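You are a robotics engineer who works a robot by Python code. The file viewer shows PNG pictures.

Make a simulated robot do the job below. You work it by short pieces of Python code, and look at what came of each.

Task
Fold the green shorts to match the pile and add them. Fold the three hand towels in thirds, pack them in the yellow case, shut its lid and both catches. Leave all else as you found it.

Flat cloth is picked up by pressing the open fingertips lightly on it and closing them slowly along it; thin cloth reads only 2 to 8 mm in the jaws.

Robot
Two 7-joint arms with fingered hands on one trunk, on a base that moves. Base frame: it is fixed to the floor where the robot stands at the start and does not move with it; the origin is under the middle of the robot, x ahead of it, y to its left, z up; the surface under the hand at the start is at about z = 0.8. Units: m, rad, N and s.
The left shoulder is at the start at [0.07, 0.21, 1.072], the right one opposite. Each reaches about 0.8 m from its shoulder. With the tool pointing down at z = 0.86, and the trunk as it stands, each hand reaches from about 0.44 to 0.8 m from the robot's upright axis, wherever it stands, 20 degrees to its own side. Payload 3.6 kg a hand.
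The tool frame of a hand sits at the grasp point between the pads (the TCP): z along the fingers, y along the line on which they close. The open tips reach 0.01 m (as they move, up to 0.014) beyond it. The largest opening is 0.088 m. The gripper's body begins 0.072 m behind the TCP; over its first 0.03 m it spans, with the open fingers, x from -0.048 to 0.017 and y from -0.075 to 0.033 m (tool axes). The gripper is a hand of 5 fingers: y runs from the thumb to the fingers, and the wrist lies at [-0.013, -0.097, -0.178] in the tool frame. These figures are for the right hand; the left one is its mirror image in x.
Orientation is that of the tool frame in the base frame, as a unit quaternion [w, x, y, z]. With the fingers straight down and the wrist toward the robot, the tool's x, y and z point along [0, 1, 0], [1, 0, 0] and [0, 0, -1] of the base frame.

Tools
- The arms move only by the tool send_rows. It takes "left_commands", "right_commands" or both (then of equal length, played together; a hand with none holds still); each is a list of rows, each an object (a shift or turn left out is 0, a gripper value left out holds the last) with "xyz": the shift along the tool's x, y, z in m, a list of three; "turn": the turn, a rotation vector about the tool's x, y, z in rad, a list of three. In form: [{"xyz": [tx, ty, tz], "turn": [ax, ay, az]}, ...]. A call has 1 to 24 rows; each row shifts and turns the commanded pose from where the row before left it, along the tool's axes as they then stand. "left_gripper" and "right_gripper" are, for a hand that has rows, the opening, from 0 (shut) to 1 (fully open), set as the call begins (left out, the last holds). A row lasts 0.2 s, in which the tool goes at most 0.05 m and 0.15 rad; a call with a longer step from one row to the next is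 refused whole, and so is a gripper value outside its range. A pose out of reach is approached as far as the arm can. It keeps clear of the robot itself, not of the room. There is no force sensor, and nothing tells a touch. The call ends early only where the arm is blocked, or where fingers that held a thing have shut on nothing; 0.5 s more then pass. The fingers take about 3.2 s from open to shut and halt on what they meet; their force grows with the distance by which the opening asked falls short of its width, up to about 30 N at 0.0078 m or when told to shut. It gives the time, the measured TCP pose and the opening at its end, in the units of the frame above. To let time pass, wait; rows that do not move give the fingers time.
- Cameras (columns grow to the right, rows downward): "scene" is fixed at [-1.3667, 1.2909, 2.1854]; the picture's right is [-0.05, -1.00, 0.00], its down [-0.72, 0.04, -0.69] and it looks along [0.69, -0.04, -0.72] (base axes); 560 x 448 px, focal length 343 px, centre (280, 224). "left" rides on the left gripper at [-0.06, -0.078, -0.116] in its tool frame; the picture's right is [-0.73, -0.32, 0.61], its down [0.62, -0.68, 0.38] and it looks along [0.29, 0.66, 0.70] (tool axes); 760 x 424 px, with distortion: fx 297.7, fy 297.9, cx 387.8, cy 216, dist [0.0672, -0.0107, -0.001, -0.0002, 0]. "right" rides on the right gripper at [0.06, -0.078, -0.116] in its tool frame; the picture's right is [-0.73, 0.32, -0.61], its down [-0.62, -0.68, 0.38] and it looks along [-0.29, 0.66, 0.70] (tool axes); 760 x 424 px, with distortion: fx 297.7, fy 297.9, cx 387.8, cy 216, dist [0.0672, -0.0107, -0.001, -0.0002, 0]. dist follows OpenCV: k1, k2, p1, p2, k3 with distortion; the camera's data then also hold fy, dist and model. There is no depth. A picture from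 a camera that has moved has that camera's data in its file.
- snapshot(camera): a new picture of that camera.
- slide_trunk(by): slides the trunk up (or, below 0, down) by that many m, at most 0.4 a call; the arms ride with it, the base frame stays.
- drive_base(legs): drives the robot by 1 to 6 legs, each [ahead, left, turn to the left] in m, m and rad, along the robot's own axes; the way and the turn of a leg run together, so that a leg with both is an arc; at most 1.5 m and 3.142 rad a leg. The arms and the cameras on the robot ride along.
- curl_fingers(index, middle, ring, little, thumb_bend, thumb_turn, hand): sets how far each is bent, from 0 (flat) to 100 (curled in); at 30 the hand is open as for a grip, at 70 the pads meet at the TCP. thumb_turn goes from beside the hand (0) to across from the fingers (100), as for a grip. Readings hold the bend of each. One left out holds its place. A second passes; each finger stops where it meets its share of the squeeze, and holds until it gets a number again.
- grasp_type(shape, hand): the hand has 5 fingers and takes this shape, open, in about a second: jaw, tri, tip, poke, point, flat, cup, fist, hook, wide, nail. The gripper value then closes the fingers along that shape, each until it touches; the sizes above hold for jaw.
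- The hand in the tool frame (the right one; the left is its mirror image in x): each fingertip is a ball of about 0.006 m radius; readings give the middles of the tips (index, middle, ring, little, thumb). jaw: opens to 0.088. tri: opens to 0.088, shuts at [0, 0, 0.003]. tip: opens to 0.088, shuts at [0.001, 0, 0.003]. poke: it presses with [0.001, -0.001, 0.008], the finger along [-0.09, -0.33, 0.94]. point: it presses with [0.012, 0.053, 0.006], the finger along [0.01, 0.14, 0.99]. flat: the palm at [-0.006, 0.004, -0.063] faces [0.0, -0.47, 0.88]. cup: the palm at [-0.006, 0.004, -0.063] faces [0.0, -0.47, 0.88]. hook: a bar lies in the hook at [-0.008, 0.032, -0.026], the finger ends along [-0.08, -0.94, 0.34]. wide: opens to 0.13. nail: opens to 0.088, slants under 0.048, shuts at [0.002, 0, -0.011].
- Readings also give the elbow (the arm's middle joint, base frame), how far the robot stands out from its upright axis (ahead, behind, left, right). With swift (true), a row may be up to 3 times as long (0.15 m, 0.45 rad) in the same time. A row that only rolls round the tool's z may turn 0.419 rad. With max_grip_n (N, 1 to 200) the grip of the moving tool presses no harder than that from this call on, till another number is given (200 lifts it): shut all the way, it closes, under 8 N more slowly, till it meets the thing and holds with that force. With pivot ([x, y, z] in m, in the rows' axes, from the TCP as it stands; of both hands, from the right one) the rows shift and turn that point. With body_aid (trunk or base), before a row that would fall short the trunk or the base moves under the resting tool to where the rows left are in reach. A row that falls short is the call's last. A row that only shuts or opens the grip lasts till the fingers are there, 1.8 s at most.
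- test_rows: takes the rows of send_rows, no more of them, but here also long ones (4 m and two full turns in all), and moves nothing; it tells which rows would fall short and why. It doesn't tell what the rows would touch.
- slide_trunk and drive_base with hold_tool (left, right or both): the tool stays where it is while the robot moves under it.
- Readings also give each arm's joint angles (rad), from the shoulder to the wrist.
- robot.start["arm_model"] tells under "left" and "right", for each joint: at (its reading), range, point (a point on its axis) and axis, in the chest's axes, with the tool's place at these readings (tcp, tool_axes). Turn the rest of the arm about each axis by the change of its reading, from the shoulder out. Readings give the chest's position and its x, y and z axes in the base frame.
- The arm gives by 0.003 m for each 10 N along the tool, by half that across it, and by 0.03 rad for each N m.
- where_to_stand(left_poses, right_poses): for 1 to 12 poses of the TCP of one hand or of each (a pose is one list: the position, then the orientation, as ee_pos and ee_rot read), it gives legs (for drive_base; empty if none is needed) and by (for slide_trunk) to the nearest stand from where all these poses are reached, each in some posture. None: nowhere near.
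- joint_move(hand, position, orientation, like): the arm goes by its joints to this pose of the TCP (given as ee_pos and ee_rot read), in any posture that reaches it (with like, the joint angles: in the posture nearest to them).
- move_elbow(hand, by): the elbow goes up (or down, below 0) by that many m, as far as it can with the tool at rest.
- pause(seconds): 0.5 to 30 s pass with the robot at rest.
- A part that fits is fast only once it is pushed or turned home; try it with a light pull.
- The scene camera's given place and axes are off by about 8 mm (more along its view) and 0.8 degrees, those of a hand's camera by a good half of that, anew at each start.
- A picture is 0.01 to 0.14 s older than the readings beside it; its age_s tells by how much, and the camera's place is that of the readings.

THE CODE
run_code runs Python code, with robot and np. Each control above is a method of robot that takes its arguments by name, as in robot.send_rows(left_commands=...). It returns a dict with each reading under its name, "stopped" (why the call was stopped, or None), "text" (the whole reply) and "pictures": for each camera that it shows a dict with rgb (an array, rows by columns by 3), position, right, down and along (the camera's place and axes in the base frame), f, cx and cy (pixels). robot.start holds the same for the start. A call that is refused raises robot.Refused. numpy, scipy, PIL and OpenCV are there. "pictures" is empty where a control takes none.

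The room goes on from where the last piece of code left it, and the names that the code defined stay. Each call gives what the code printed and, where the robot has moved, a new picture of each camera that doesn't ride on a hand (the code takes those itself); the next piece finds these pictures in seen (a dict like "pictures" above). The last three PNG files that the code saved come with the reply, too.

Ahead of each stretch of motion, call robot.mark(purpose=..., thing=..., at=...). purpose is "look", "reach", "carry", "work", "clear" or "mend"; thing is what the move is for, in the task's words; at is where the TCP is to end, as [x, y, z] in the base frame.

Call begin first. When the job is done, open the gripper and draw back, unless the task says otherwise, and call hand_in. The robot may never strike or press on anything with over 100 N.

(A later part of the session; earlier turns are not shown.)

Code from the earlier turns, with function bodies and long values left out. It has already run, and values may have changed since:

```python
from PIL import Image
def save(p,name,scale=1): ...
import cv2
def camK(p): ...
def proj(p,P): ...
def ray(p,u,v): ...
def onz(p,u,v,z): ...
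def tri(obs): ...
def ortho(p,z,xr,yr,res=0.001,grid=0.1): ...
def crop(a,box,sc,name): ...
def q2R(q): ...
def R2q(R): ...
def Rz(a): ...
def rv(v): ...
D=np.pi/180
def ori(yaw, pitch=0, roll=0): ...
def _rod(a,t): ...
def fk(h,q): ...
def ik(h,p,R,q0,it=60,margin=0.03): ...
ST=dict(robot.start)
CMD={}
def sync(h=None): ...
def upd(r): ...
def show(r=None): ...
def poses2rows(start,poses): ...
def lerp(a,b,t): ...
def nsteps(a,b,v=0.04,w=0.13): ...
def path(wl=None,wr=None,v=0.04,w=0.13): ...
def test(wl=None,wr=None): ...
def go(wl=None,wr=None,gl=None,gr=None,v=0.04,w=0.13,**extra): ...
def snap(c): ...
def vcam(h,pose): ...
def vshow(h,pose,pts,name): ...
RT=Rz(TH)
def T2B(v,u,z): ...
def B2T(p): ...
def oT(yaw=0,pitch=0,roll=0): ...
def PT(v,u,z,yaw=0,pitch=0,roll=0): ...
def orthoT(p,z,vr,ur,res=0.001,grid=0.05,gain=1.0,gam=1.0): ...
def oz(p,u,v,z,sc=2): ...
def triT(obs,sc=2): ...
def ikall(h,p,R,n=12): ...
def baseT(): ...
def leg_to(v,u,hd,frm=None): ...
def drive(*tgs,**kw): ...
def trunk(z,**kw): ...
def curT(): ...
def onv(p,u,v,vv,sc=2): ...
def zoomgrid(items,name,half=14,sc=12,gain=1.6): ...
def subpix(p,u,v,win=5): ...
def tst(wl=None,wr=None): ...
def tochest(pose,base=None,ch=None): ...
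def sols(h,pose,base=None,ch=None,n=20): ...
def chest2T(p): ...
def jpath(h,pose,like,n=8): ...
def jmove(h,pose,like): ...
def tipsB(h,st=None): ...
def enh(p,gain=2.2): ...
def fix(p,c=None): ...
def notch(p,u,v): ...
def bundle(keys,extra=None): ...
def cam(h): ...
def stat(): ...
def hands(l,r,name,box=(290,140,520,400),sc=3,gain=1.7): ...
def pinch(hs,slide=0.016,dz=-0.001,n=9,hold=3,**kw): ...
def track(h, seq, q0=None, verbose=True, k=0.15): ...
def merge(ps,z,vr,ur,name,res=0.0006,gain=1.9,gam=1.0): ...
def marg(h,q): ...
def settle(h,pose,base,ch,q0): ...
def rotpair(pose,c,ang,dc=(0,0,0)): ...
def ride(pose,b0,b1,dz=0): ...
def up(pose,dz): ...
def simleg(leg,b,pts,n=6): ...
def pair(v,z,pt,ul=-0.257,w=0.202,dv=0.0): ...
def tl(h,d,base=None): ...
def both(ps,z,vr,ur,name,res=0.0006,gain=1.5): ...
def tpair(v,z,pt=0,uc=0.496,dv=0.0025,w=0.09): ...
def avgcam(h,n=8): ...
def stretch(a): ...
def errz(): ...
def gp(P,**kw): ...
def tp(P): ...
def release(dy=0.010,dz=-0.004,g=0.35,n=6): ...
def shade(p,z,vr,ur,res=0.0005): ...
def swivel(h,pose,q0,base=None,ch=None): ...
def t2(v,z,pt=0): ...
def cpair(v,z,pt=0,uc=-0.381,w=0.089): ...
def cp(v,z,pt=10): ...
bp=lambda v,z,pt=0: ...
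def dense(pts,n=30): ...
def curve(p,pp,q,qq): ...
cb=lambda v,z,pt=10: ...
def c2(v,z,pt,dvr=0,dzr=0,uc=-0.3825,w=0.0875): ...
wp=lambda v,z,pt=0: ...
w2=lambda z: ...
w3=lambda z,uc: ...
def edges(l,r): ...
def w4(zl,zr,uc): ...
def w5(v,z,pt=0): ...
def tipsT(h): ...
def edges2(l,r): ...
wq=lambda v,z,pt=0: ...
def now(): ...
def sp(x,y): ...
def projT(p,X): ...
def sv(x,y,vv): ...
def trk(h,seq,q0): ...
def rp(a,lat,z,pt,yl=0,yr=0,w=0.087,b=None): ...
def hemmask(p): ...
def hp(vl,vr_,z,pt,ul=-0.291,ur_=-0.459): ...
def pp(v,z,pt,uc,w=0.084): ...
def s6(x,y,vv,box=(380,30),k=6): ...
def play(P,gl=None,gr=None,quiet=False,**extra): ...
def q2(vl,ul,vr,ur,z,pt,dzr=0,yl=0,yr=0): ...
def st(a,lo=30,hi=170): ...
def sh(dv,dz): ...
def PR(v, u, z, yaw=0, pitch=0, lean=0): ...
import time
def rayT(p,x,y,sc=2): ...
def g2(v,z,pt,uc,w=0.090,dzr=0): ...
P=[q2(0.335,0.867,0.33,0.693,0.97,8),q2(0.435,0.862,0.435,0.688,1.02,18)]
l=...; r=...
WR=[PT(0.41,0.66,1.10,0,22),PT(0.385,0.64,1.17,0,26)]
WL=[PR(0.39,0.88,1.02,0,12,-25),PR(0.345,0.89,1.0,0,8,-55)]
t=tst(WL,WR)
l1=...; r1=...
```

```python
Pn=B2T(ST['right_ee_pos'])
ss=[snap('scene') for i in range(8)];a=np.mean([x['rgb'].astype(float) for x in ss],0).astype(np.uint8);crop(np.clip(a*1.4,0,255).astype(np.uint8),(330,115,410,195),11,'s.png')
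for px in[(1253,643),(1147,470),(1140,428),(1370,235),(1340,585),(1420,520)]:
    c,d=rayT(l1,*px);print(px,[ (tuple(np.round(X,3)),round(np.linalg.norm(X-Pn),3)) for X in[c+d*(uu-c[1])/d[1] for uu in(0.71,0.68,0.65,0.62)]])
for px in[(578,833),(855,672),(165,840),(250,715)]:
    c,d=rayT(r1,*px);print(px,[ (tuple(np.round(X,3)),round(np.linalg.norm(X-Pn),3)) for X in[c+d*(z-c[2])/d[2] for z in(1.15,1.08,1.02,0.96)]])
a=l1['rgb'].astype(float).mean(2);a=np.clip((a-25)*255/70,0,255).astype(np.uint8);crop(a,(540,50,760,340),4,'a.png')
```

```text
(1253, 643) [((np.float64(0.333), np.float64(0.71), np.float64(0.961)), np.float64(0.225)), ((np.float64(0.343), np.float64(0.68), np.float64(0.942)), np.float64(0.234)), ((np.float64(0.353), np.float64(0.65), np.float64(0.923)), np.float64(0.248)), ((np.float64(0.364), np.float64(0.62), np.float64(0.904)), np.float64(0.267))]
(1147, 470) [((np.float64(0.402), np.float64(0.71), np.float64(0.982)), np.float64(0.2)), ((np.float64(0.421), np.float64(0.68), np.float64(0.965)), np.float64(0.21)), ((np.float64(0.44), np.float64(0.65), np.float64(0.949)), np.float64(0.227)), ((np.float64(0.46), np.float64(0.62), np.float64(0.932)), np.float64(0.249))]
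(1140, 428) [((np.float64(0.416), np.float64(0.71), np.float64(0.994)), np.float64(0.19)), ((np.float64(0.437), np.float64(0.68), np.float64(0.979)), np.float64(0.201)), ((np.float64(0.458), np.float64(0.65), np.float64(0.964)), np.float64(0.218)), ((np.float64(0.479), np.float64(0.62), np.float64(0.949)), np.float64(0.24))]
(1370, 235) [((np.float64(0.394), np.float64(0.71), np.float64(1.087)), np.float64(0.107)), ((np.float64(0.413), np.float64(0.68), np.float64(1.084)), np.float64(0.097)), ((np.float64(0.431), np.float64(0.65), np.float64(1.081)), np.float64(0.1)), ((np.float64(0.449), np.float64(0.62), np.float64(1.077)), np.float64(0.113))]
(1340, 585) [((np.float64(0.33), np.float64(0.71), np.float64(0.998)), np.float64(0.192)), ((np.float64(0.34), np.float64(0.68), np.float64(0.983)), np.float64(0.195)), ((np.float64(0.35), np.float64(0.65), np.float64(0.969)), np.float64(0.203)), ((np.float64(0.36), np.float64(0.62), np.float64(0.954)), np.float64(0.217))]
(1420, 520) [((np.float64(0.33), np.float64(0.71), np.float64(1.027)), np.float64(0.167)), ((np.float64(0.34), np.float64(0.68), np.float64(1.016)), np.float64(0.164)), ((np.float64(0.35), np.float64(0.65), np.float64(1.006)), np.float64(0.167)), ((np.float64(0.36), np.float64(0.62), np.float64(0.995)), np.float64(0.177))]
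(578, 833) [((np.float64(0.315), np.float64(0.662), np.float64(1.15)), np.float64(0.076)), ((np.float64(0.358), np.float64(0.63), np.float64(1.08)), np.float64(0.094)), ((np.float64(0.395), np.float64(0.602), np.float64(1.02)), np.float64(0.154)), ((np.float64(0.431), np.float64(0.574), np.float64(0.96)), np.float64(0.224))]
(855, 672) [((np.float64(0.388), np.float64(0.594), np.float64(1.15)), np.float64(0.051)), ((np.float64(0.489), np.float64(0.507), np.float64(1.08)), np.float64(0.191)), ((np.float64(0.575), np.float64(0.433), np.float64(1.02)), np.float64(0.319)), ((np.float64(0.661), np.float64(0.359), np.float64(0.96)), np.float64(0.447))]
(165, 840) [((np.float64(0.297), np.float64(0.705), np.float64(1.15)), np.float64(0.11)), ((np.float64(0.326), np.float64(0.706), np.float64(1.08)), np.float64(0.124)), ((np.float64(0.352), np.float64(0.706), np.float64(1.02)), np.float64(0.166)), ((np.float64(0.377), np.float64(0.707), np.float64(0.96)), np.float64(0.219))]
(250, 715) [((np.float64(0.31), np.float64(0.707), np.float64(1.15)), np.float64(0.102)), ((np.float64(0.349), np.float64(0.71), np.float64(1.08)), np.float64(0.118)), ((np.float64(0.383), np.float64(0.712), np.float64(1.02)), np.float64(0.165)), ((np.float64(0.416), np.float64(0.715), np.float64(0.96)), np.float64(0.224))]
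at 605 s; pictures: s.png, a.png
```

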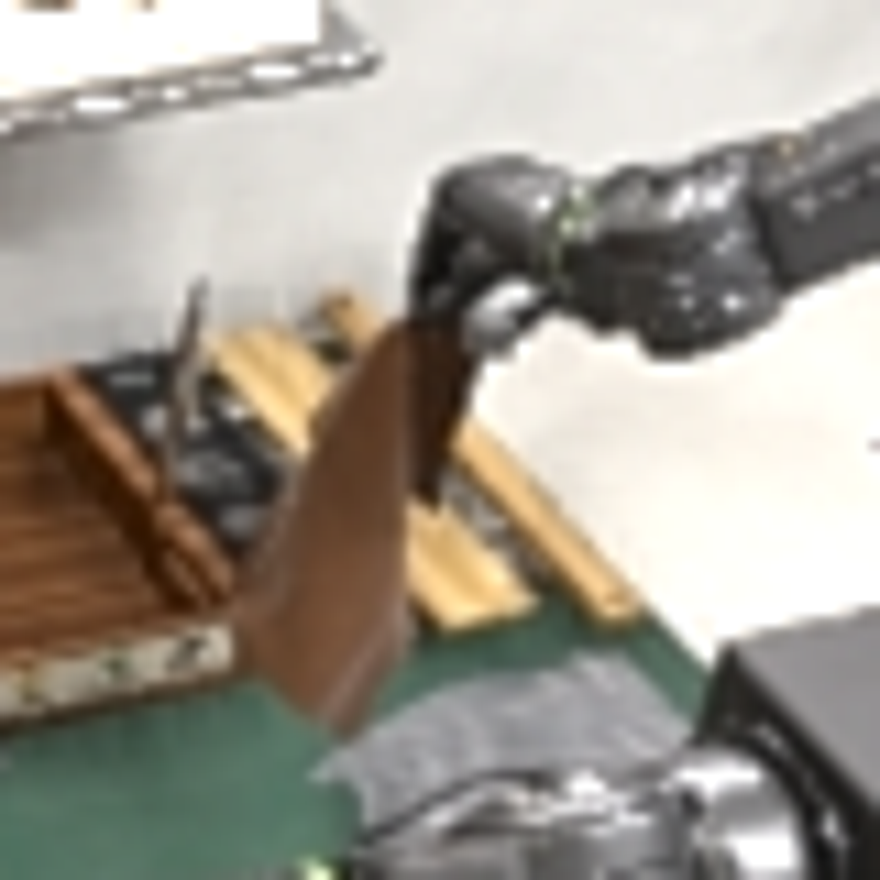

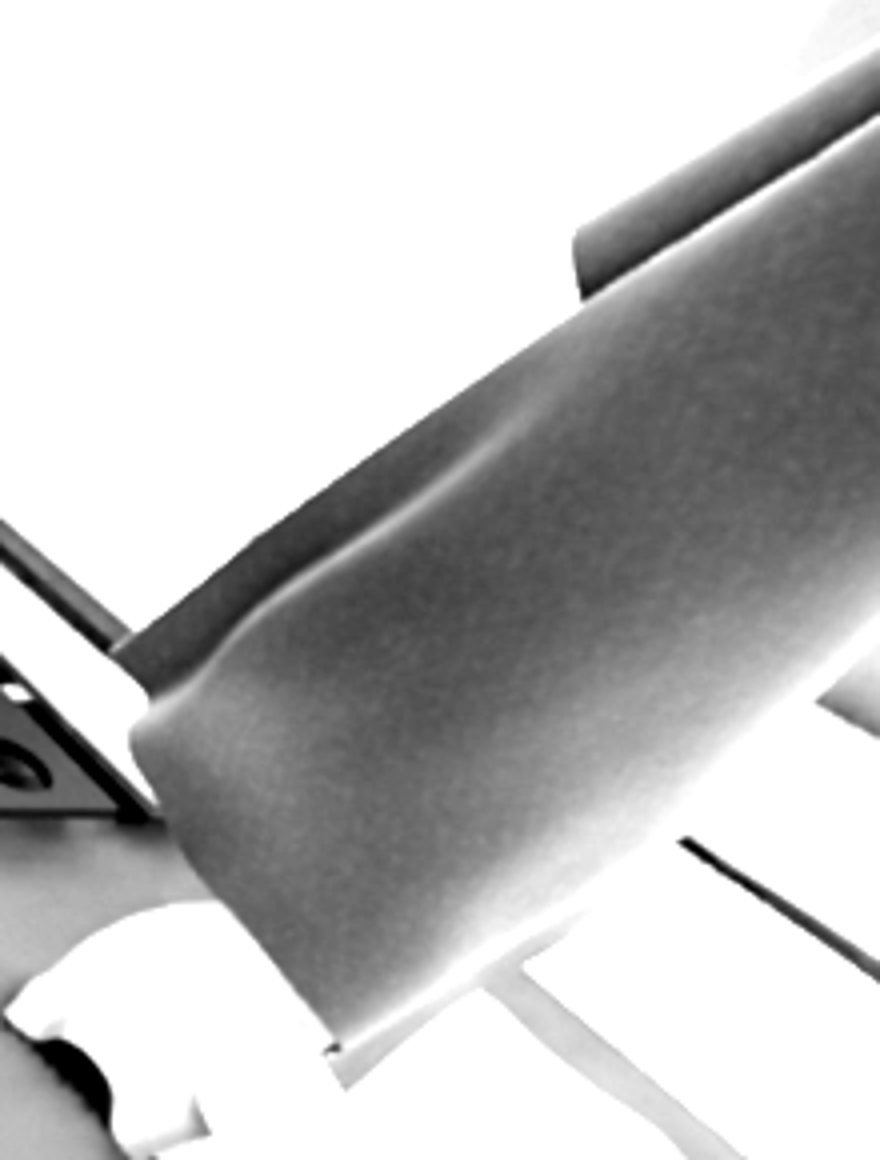

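```python
WR=[PT(0.395,0.645,1.185,35,27),PT(0.41,0.65,1.195,70,28)]
WL=[PR(0.36,0.87,1.0,-5,7,-66),PR(0.385,0.84,1.01,-12,5,-78)]
t=tst(WL,WR);print(t[:400])
if t.startswith('every row'):
    go(WL,WR,v=0.02,w=0.10,quiet=True);stat();robot.pause(seconds=1.0)
    l2=avgcam('left',4)
    Image.fromarray(enh(l2,1.9)).resize((1520,848),Image.BICUBIC).save('l.png')
```

```text
every row is in reach
left [0.3849 0.8397 1.0097] err [-0.0001 -0.0003 -0.0003] rot [-0.001 -0.001  0.001] op 0.0362 tips [[-0.0052, 0.0233, 0.0034], [0.0095, 0.0231, 0.0029], [-0.0001, -0.0251, 0.0017]]
right [0.4099 0.6515 1.1938] err [-0.0001  0.0015 -0.0012] rot [-0.     0.001  0.002] op 0.0 tips [[0.004, 0.0042, 0.0038], [-0.0097, 0.0027, 0.0045], [-0.0001, -0.0055, 0.0036]]
at 610 s; pictures: scene, l.png
```

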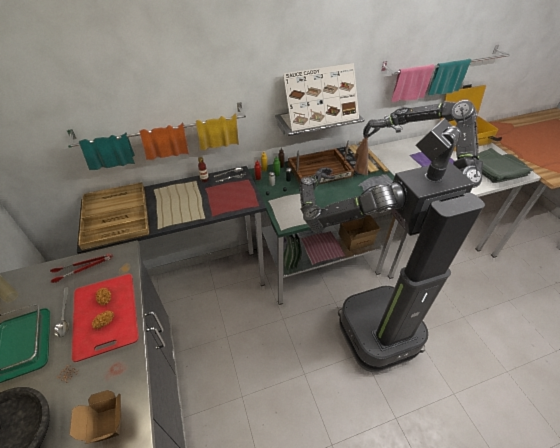

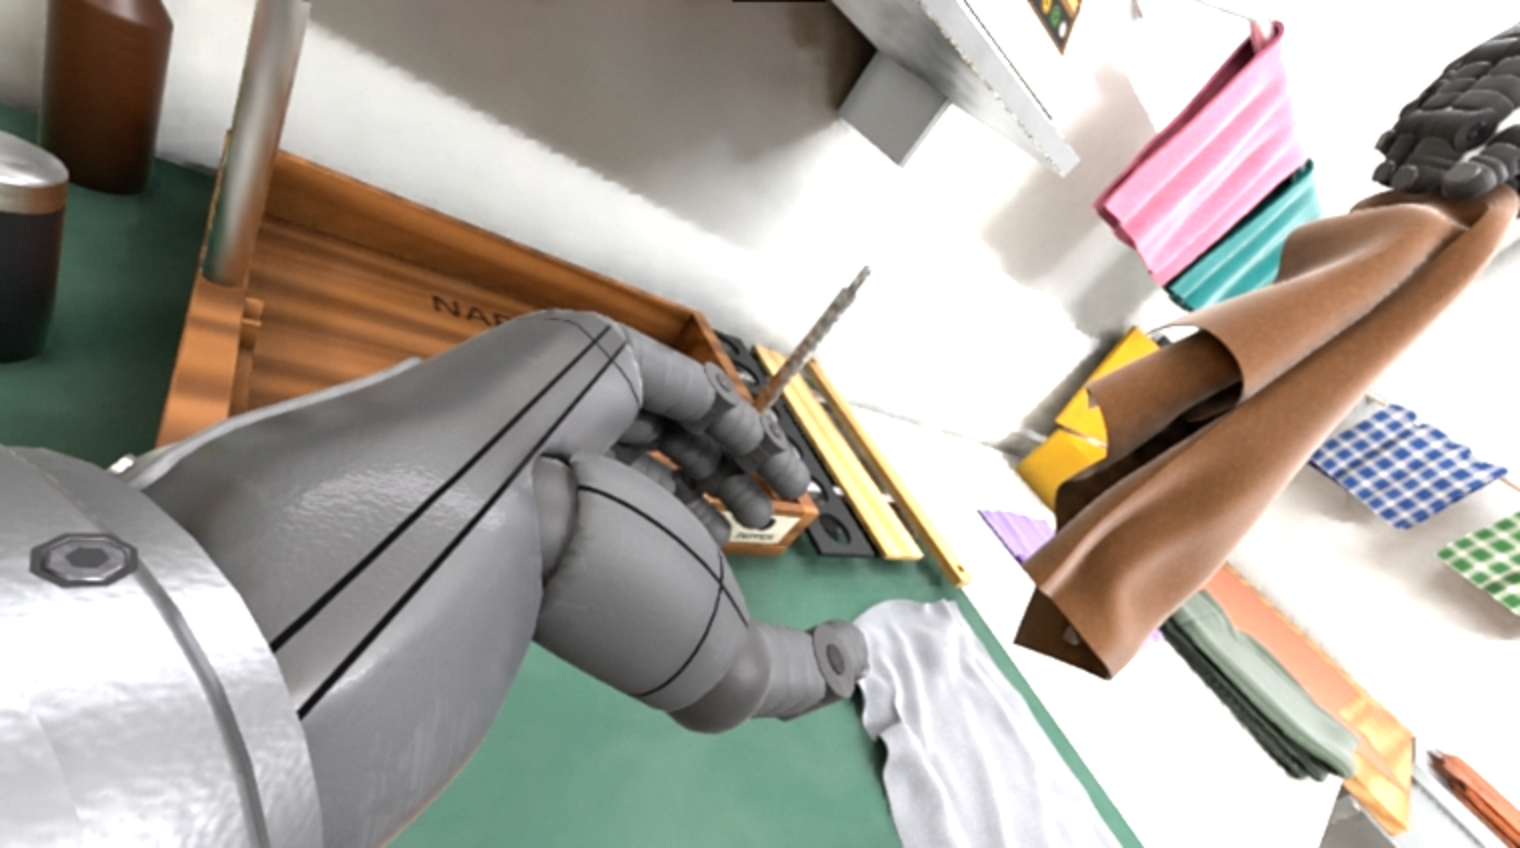

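```python
l2=avgcam('left',12)
a=l2['rgb'].astype(float).mean(2);a=(np.clip((a-3)/90,0,1)**0.6*255).astype(np.uint8);crop(a,(490,140,680,350),6,'a.png')
def back(X,yaw0=70):
    return X
# triangulate across the turn: express the first view in the turned frame
def turned(p,P0,P1,ang):
    Rr=Rz(ang*D);d=dict(p)
    d['position']=P1+Rr@(np.array(p['position'])-P0)
    for k in('right','down','along'):d[k]=Rr@np.array(p[k])
    return d
l1t=turned(l1,T2B(*Pn),np.array(ST['right_ee_pos']),70);Pn2=B2T(ST['right_ee_pos'])
for nm,a_,b_ in[('fl',(1140,428),(1023,567)),('ridge3',(1147,470),(1110,678)),('nl',(1253,643),(1013,642)),('nl2',(1253,643),(1070,640))]:
    X,e=triT([(l1t,*a_),(l2,*b_)]);print(nm,X,np.round(e,4),round(np.linalg.norm(X-Pn2),3))
```

```text
fl [0.3819 0.7104 1.0099] [0.0019 0.0019] 0.195
ridge3 [0.3404 0.6898 1.0078] [0.0041 0.0041] 0.202
nl [0.379  0.6249 0.9539] [0.001 0.001] 0.243
nl2 [0.362  0.6237 0.9724] [0.0061 0.0061] 0.228
at 610 s; pictures: a.png
```

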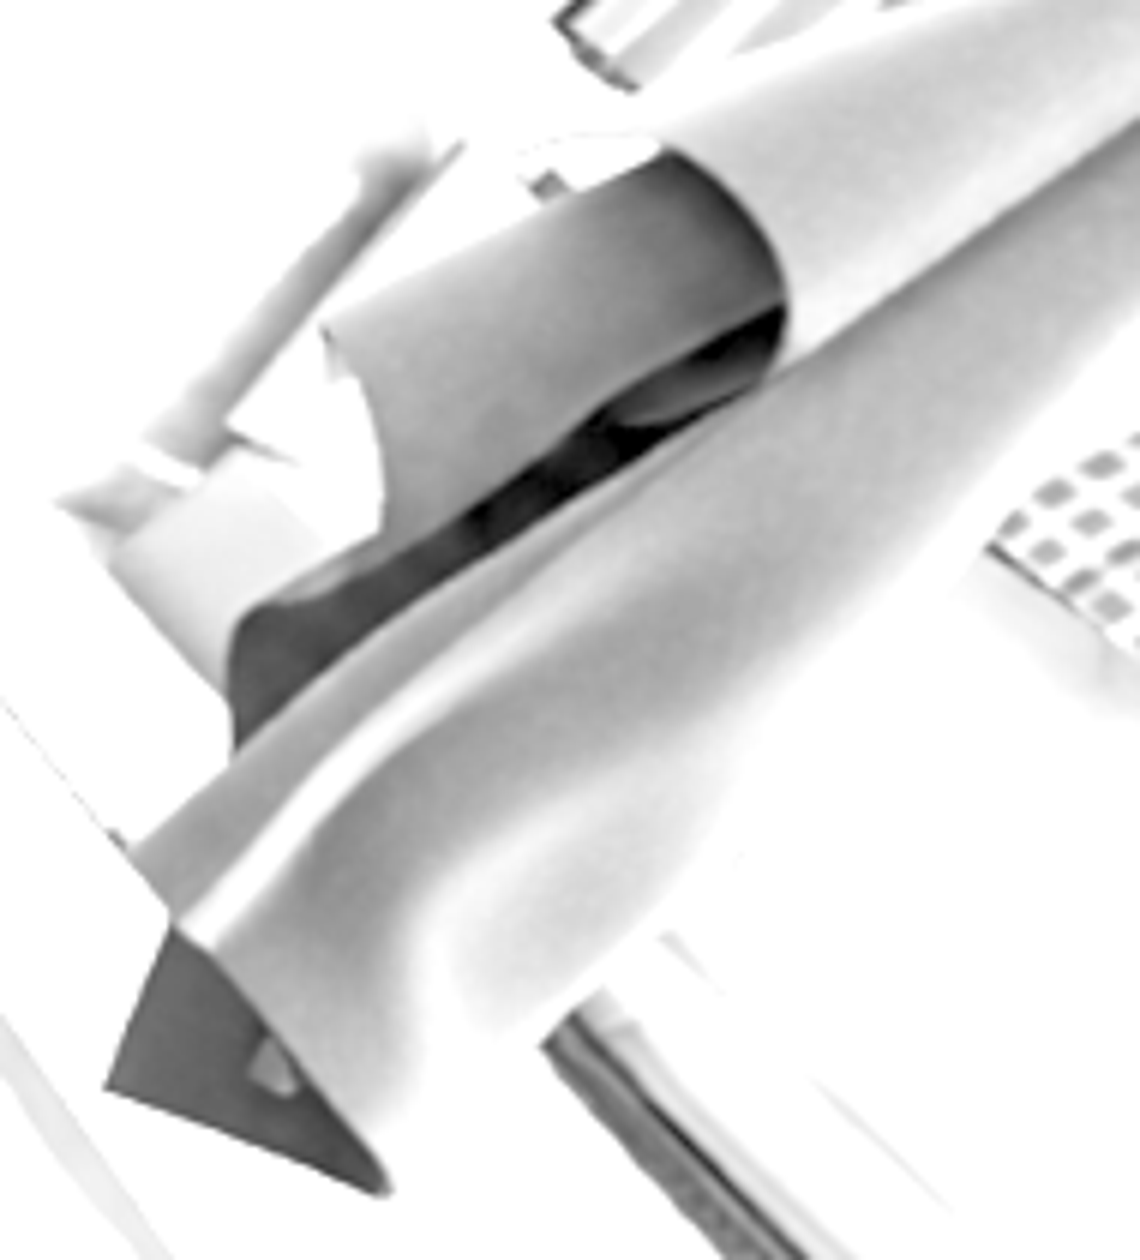

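```python
Xs={}
for nm,a_,b_ in[('nl',(1253,643),(1013,642)),('foldend',(1243,627),(1110,678)),('crease',(1147,470),(1023,567)),('ne1',(1340,585),(1057,520)),('ne2',(1340,585),(1060,490)),('ne3',(1420,520),(1110,450))]:
    X,e=triT([(l1t,*a_),(l2,*b_)]);Xs[nm]=X;print(nm,X,np.round(e,4),round(np.linalg.norm(X-Pn2),3),np.round(X-Pn2,3))
a=Xs['foldend']-Xs['nl'];b=Xs['ne1']-Xs['nl'];n=np.cross(a,b);n/=np.linalg.norm(n);print('left edge',np.round(a,3),'near edge',np.round(b,3),'normal',np.round(n,2))
```

```text
nl [0.379  0.6249 0.9539] [0.001 0.001] 0.243 [-0.031 -0.027 -0.24 ]
foldend [0.3419 0.6303 0.9824] [0.0017 0.0017] 0.223 [-0.068 -0.021 -0.211]
crease [0.3833 0.6959 0.9999] [0.0075 0.0075] 0.201 [-0.027  0.044 -0.194]
ne1 [0.4085 0.6195 0.9995] [0.0134 0.0134] 0.197 [-0.001 -0.032 -0.194]
ne2 [0.4161 0.6196 1.0044] [0.021 0.021] 0.192 [ 0.006 -0.032 -0.189]
ne3 [0.4181 0.6209 1.0391] [0.0172 0.0172] 0.158 [ 0.008 -0.031 -0.155]
left edge [-0.037  0.005  0.029] near edge [ 0.029 -0.005  0.046] normal [0.16 0.99 0.02]
at 610 s; pictures: none, as the robot has not moved
```

```python
rel=Xs['nl']-Pn2+np.array([-0.0045,0.0005,0.0265])
def plan(yr,pr,yl,lean,Pv=0.39,Pu=0.63,Pz=1.24):
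    X=np.array([Pv,Pu,Pz])+Rz((yr-70)*D)@rel
    g=PR(*X,yl,0,lean);pre=(g[0]-g[1][:,2]*0.06,g[1])
    return [PT(Pv,Pu,Pz,yr,pr)]*3,[PR(0.39,0.80,1.03,(yl-12)/2,3,(lean-78)/2),pre,g],X
for a in[(100,28,-40,-110),(100,28,-30,-110),(110,28,-35,-105),(90,28,-40,-105),(120,28,-25,-110),(100,28,-40,-95)]:
    WR,WL,X=plan(*a);print(a,np.round(X,3),tst(WL,WR)[:420].replace('with body_aid the robot looks for a place from which the rows are in reach',''),'\n')
```

```text
(100, 28, -40, -110) [0.372 0.59  1.027] left hand would fall short: row 2, 3 (row 2: joint 6 at its end (1 is at the shoulder); short by 0.048 m and 0.122 rad; another posture of the arm reaches the last pose; ) 

(100, 28, -30, -110) [0.372 0.59  1.027] every row is in reach 

(110, 28, -35, -105) [0.38  0.587 1.027] left hand would fall short: row 2 (row 2: joint 6 at its end (1 is at the shoulder); short by 0.008 m and 0.017 rad; another posture of the arm reaches the last pose; )
right hand would fall short: row 1, 2, 3 (row 1: joint 6 at its end (1 is at the shoulder); short by 0.005 m and 0.07 rad; the last pose is in reach with the trunk moved by 0.1  

(90, 28, -40, -105) [0.366 0.593 1.027] left hand would fall short: row 2 (row 2: joint 5, 6 at its end (1 is at the shoulder); short by 0.021 m and 0.052 rad; another posture of the arm reaches the last pose; ) 

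(120, 28, -25, -110) [0.387 0.586 1.027] right hand would fall short: row 1, 2, 3 (row 1: joint 6 at its end (1 is at the shoulder); short by 0.014 m and 0.244 rad; no clear posture reaches the last pose from here; it does with the base 0.1 m ahead and 0.0 to the left; it does with the tool turned by [0.157, -0.157, -0.122] rad about the base axes; ) 

(100, 28, -40, -95) [0.372 0.59  1.027] left hand would fall short: row 2 (row 2: joint 5, 6 at its end (1 is at the shoulder); short by 0.007 m and 0.017 rad; another posture of the arm reaches the last pose; )
at 610 s; pictures: scene
```

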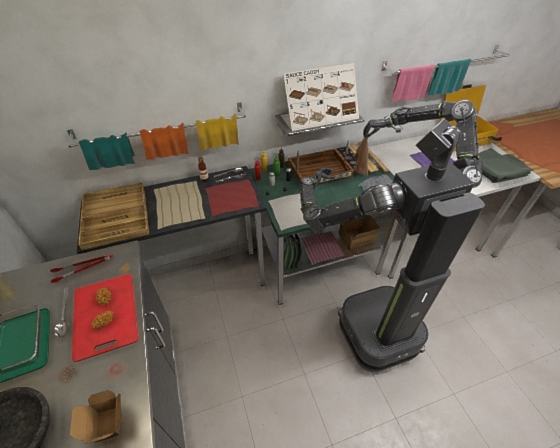

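```python
for a in[(105,28,-33,-108,0.39,0.64,1.22),(103,28,-32,-110,0.39,0.63,1.225),(100,28,-30,-110,0.39,0.63,1.24)]:
    WR,WL,X=plan(*a);t=tst(WL,WR);print(a,np.round(X,3),t[:120])
    if t.startswith('every row'):break
robot.mark(purpose='mend',thing='brown napkin (near-left corner)',at=[float(x) for x in T2B(*X)])
pre=(WL[2][0]-WL[2][1][:,2]*0.075,WL[2][1])
go([WL[0],pre],WR[:2],gl=0.5,v=0.02,w=0.09,quiet=True);stat();robot.pause(seconds=1.0)
l3=avgcam('left',6);Pn3=B2T(ST['right_ee_pos'])
im=np.array(Image.fromarray(enh(l3,2.0)).resize((1520,848),Image.BICUBIC))
for k in('nl','foldend','crease'):
    Y=Pn3+Rz((a[0]-70)*D)@(Xs[k]-Pn2);qq=projT(l3,Y)*2;print(k,np.round(Y,3),np.round(qq));cv2.circle(im,(int(qq[0]),int(qq[1])),4,(0,0,255),-1)
Image.fromarray(im).save('l.png')
```

```text
(105, 28, -33, -108, 0.39, 0.64, 1.22) [0.376 0.598 1.007] left hand would fall short: row 2 (row 2: joint 5, 6 at its end (1 is at the shoulder); short by 0.012 m and 0.017 rad; 
(103, 28, -32, -110, 0.39, 0.63, 1.225) [0.375 0.589 1.012] every row is in reach
STOP None [('left hand out of reach, approached as far as the arm can', 'row 15 (row 15: joint 5, 6 at its end (1 is at the shoulder); short by 0.019 m and 0.035 rad)')]
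left [0.4112 0.6653 0.9899] err [0. 0. 0.] rot [0. 0. 0.] op 0.0429 tips [[-0.0041, 0.027, 0.0031], [0.0084, 0.0283, 0.0029], [0.0006, -0.029, 0.0023]]
right [0.3905 0.6317 1.2242] err [0. 0. 0.] rot [0. 0. 0.] op 0.0 tips [[0.004, 0.0042, 0.0038], [-0.0097, 0.0027, 0.0045], [-0.0001, -0.0055, 0.0036]]
nl [0.379 0.593 0.984] [843. 631.]
foldend [0.345 0.577 1.013] [956. 676.]
crease [0.344 0.654 1.03 ] [1072.  736.]
at 615 s; pictures: scene, l.png
```

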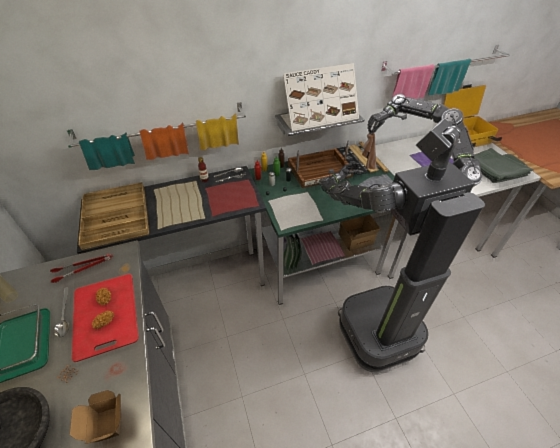

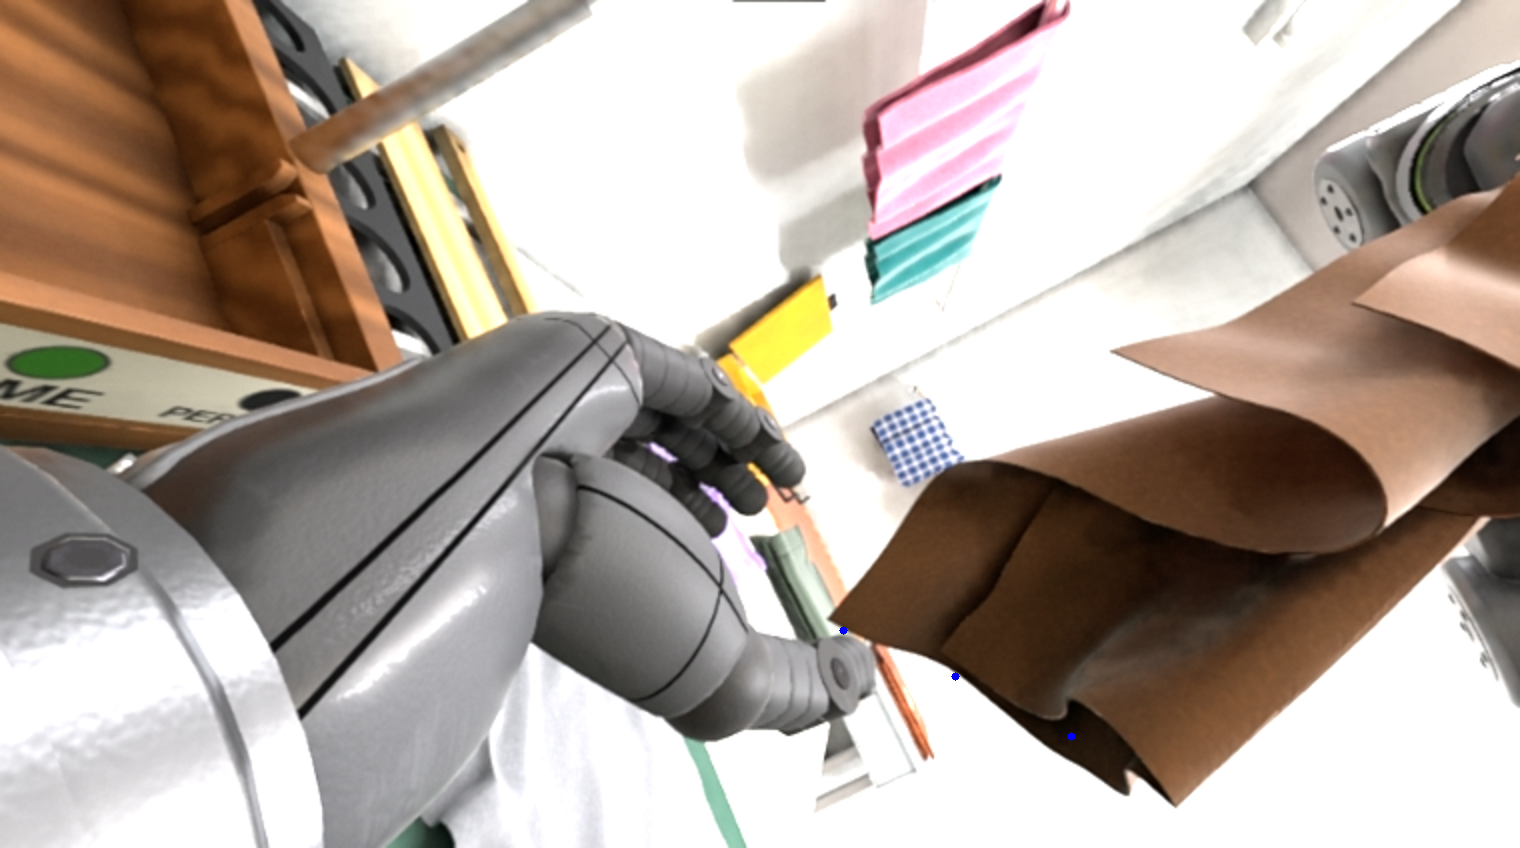

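```python
l2t=turned(l2,T2B(*Pn2),T2B(*Pn3),33);l1tt=turned(l1t,T2B(*Pn2),T2B(*Pn3),33)
R=RT.T@CMD['left'][1];p=B2T(CMD['left'][0])
Xn,e=triT([(l1tt,1253,643),(l2t,1013,642),(l3,828,622)]);print('nl',Xn,e,np.round(R.T@(Xn-p),4))
Xf,e=triT([(l2t,1066,640),(l3,942,648)]);print('fl',Xf,e,np.round(R.T@(Xf-p),4))
Xe,e=triT([(l2t,1110,678),(l3,1127,795)]);print('foldend',Xe,e,np.round(R.T@(Xe-p),4))
Xc,e=triT([(l2t,1023,567),(l3,1175,805)]);print('crease',Xc,e,np.round(R.T@(Xc-p),4))
for b_ in[(880,560),(935,478)]:
    best=min(((np.max(triT([(l2t,*a_),(l3,*b_)])[1]),a_) for a_ in[tuple(np.array([1013,642])*(1-t)+np.array([1062,512])*t) for t in np.linspace(0,1.2,40)]),key=lambda x:x[0])
    Xx,e=triT([(l2t,*best[1]),(l3,*b_)]);print('near edge',b_,np.round(best[1]),Xx,e,np.round(R.T@(Xx-p),4))
print(np.round(R,2))
```

```text
nl [0.3822 0.5923 0.9822] [0.0022, 0.0025, 0.0024] [0.0314 0.0122 0.0714]
fl [0.3597 0.595  1.0123] [0.0008, 0.0008] [ 0.0058 -0.0089  0.0893]
foldend [0.3118 0.6237 1.0365] [0.0028, 0.0028] [-0.0168 -0.0649  0.0963]
crease [0.3318 0.6691 1.0418] [0.0018, 0.0018] [-0.0372 -0.0708  0.0511]
near edge (880, 560) [1033.  590.] [0.3955 0.5953 1.0078] [0.0004, 0.0004] [0.0041 0.0219 0.0705]
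near edge (935, 478) [1057.  526.] [0.4129 0.6023 1.0389] [0.0001, 0.0001] [-0.0302  0.033   0.0661]
[[-0.17  0.86 -0.48]
 [-0.26 -0.51 -0.82]
 [-0.95 -0.01  0.31]]
at 615 s; pictures: none, as the robot has not moved
```

```python
G=p+R@np.array([0.010,0.007,0.079]);print(np.round(G,4))
for yl,ln in[(-44,-104),(-41,-104),(-38,-104),(-35,-106),(-32,-108)]:
    M=p+R@np.array([0.006,0.007,0.045])
    W=[PR(*M,(yl-31)/2,0,(ln-108)/2),PR(*G,yl,0,ln)];t=tst(W,None);print(yl,ln,t[:130])
    if t.startswith('every row'):break
if t.startswith('every row'):
    go(W,None,v=0.012,w=0.06,quiet=True);stat()
    l4=avgcam('left',4)
    crop(enh(l4,2.2),(300,140,620,424),4,'l.png')
```

```text
[0.3776 0.5943 1.005 ]
-44 -104 left hand would fall short: row 2 (row 2: joint 5, 6 at its end (1 is at the shoulder); short by 0.033 m and 0.122 rad; the last p
-41 -104 every row is in reach
left [0.375  0.5953 1.006 ] err [-0.0026  0.001   0.001 ] rot [-0.003  0.001  0.003] op 0.0429 tips [[-0.0041, 0.027, 0.0031], [0.0084, 0.0283, 0.0029], [0.0006, -0.029, 0.0023]]
right [0.3905 0.6315 1.2242] err [-0.0001 -0.0002  0.    ] rot [-0.002 -0.    -0.   ] op 0.0 tips [[0.004, 0.0042, 0.0038], [-0.0097, 0.0027, 0.0045], [-0.0001, -0.0055, 0.0036]]
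at 618 s; pictures: scene, l.png
```

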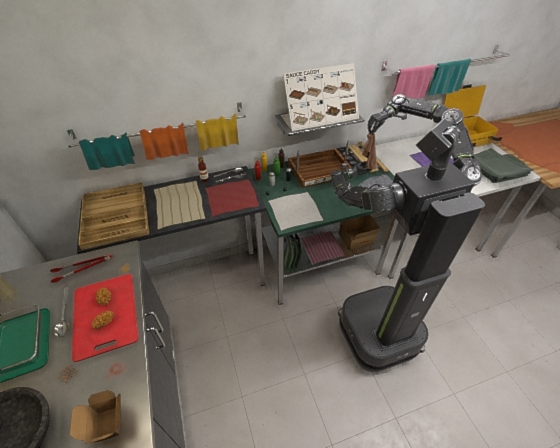

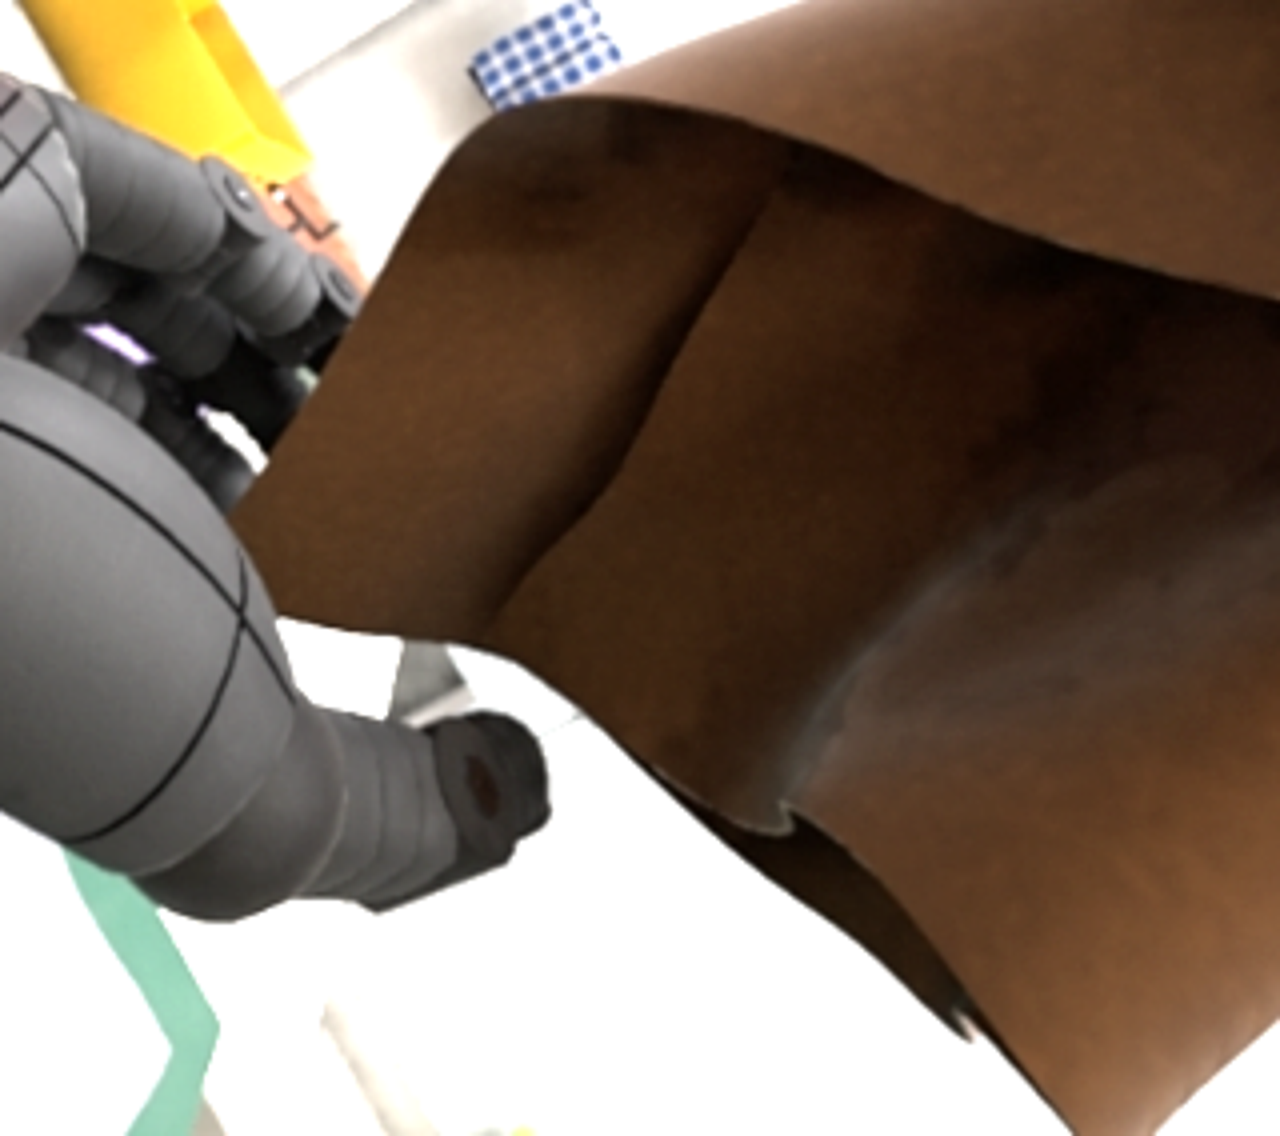

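```python
pinch(['left'],slide=0,dz=0.003,n=7,hold=4,max_grip_n=12);stat()
l5=avgcam('left',4)
crop(enh(l5,2.2),(300,140,620,424),4,'l.png')
```

```text
left [0.3749 0.5952 1.0086] err [-0.0028  0.0008  0.0006] rot [-0.004  0.     0.002] op 0.0 tips [[-0.0061, 0.004, 0.0032], [0.0094, 0.0, 0.0039], [-0.0002, -0.0035, 0.0044]]
right [0.3906 0.6315 1.2242] err [ 0.     -0.0002  0.    ] rot [-0.002 -0.    -0.   ] op 0.0 tips [[0.004, 0.0042, 0.0038], [-0.0097, 0.0027, 0.0045], [-0.0001, -0.0055, 0.0036]]
at 623 s; pictures: scene, l.png
```

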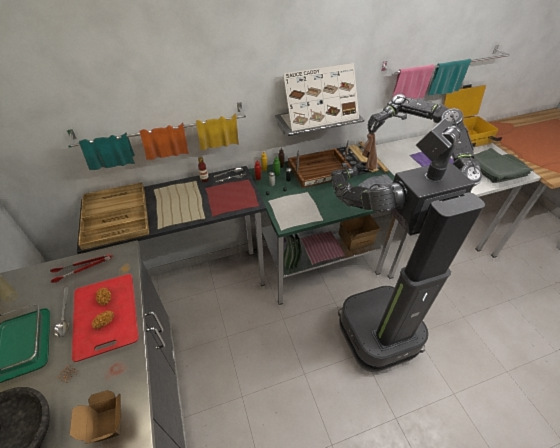

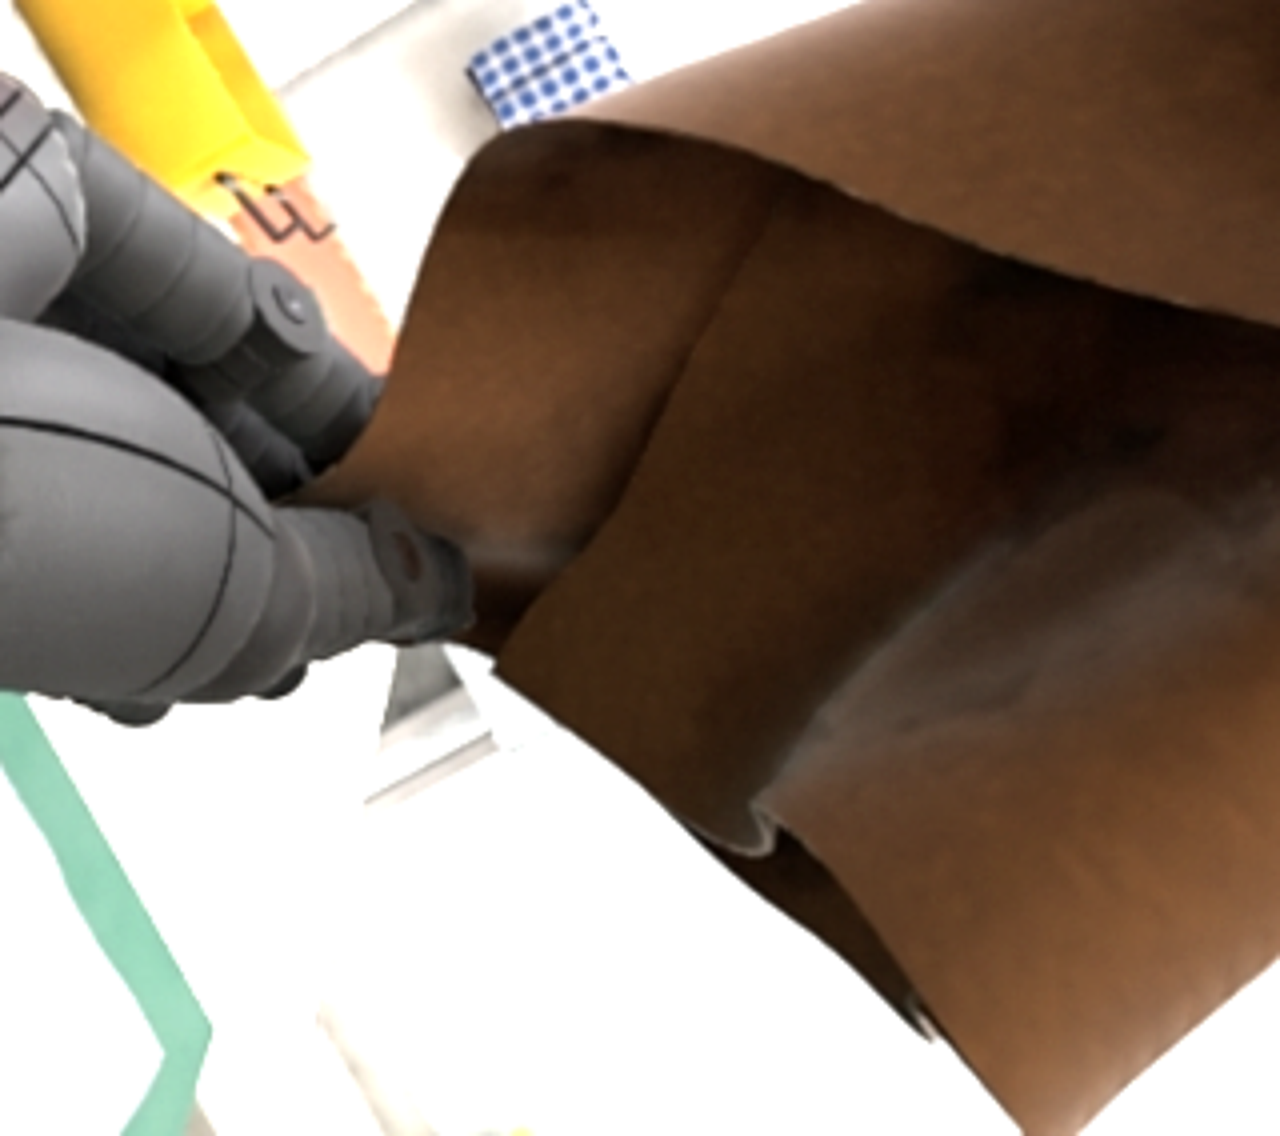

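```python
WL=[PR(0.38,0.63,1.06,-25,3,-85),PR(0.38,0.67,1.15,-10,12,-55),PR(0.385,0.70,1.20,0,24,-22)]
WR=[PT(0.39,0.53,1.22,78,27),PT(0.39,0.48,1.17,45,24),PT(0.39,0.525,1.09,15,15)]
WR2=[PR(0.37,0.48,1.07,8,12,20),PR(0.335,0.46,1.02,0,10,52)]
t=tst(WL+WL[-1:]*2,WR+WR2);print(t[:400])
if t.startswith('every row'):
    robot.mark(purpose='mend',thing='brown napkin (hang it from its near-left corner)',at=[float(x) for x in T2B(0.385,0.70,1.20)])
    go(WL,WR,v=0.022,w=0.11,quiet=True);stat()
    l=avgcam('left',2);r=avgcam('right',2)
    Image.fromarray(np.vstack([enh(l,1.6),enh(r,1.6)])).resize((1140,1272),Image.BICUBIC).save('h.png')
```

```text
right hand would fall short: row 3, 4, 5 (row 3: joint 3, 7 at its end (1 is at the shoulder); short by 0.076 m and 0.454 rad; another posture of the arm reaches the last pose; with body_aid the robot looks for a place from which the rows are in reach)
at 623 s; pictures: scene
```

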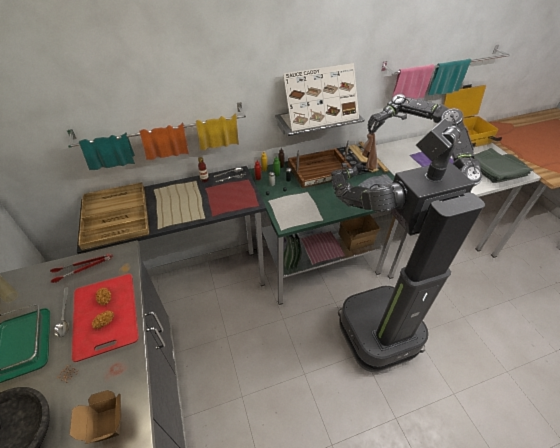

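```python
print(ST['left_joint angles'],ST['right_joint angles'],np.round(B2T(ST['right_elbow']),2),np.round(B2T(ST['left_elbow']),2))
def short(t): return t[:260].replace('with body_aid the robot looks for a place from which the rows are in reach','')
C={'a':[PT(0.39,0.53,1.22,78,27),PT(0.39,0.48,1.17,60,24),PT(0.39,0.525,1.09,55,15)],
'b':[PT(0.39,0.53,1.22,70,27),PT(0.40,0.48,1.17,40,15),PT(0.41,0.525,1.09,25,5)],
'c':[PT(0.37,0.53,1.22,70,20),PT(0.35,0.48,1.17,35,10),PT(0.35,0.525,1.09,10,3)],
'd':[PR(0.39,0.53,1.22,70,25,10),PR(0.39,0.48,1.17,40,20,25),PR(0.39,0.525,1.09,15,12,40)],
'e':[PT(0.39,0.58,1.24,60,27),PT(0.39,0.52,1.2,20,24),PT(0.39,0.525,1.09,10,15)]}
for k,W in C.items():print(k,short(tst(WL+WL[-1:]*2,W+WR2)))
```

```text
[0.883, 0.075, -0.838, 0.565, 2.532, -1.339, -0.201] [2.019, 0.374, -2.15, 1.019, 0.133, 1.288, 1.592] [0.17 0.36 1.35] [0.15 0.87 1.06]
a right hand would fall short: row 4, 5 (row 4: joint 3, 7 at its end (1 is at the shoulder); short by 0.034 m and 0.559 rad; another posture of the arm reaches the last pose; )
b right hand would fall short: row 3, 4, 5 (row 3: joint 3, 7 at its end (1 is at the shoulder); short by 0.079 m and 0.262 rad; another posture of the arm reaches the last pose; )
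c right hand would fall short: row 2, 3, 4, 5 (row 2: joint 3, 7 at its end (1 is at the shoulder); short by 0.015 m and 0.14 rad; another posture of the arm reaches the last pose; )
d right hand would fall short: row 4 (row 4: joint 3 at its end (1 is at the shoulder); short by 0.042 m and 0.297 rad; another posture of the arm reaches the last pose; )
e right hand would fall short: row 2, 3, 4, 5 (row 2: joint 3, 7 at its end (1 is at the shoulder); short by 0.038 m and 0.367 rad; another posture of the arm reaches the last pose; )
at 623 s; pictures: scene
```

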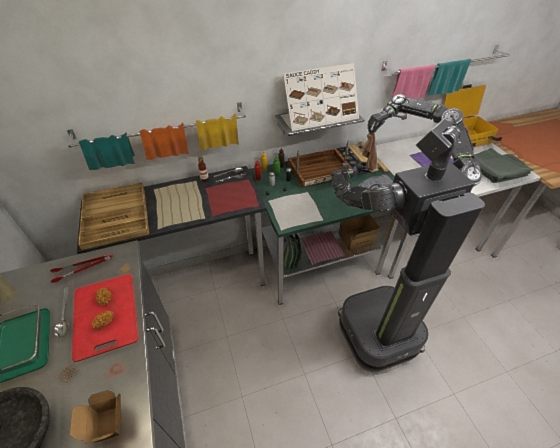

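```python
WR=C['d'];t=tst(WL,WR);print(t[:100])
if t.startswith('every row'):
    robot.mark(purpose='mend',thing='brown napkin (hang it from its near-left corner)',at=[float(x) for x in T2B(0.385,0.70,1.20)])
    go(WL,WR,v=0.022,w=0.11,quiet=True);stat();print(ST['left_joint angles'],ST['right_joint angles'])
    l=avgcam('left',2);r=avgcam('right',2)
    Image.fromarray(np.vstack([enh(l,1.6),enh(r,1.6)])).resize((1140,1272),Image.BICUBIC).save('h.png')
```

```text
every row is in reach
left [0.3812 0.7014 1.2004] err [-0.0038  0.0014  0.0004] rot [-0.006 -0.003 -0.002] op 0.0 tips [[-0.0061, 0.0041, 0.0038], [0.0092, -0.0021, 0.0037], [-0.001, -0.0035, 0.0025]]
right [0.3891 0.5255 1.0887] err [-0.0009  0.0005 -0.0013] rot [-0.     0.007 -0.002] op 0.0 tips [[0.0039, 0.0052, 0.0042], [-0.0097, 0.0021, 0.0054], [0.0007, -0.0045, 0.0039]]
[1.723, 0.707, -1.489, 2.115, 0.698, -1.307, 1.763] [2.162, 0.852, -2.489, 1.887, -0.005, -0.007, 2.681]
at 629 s; pictures: scene, h.png
```

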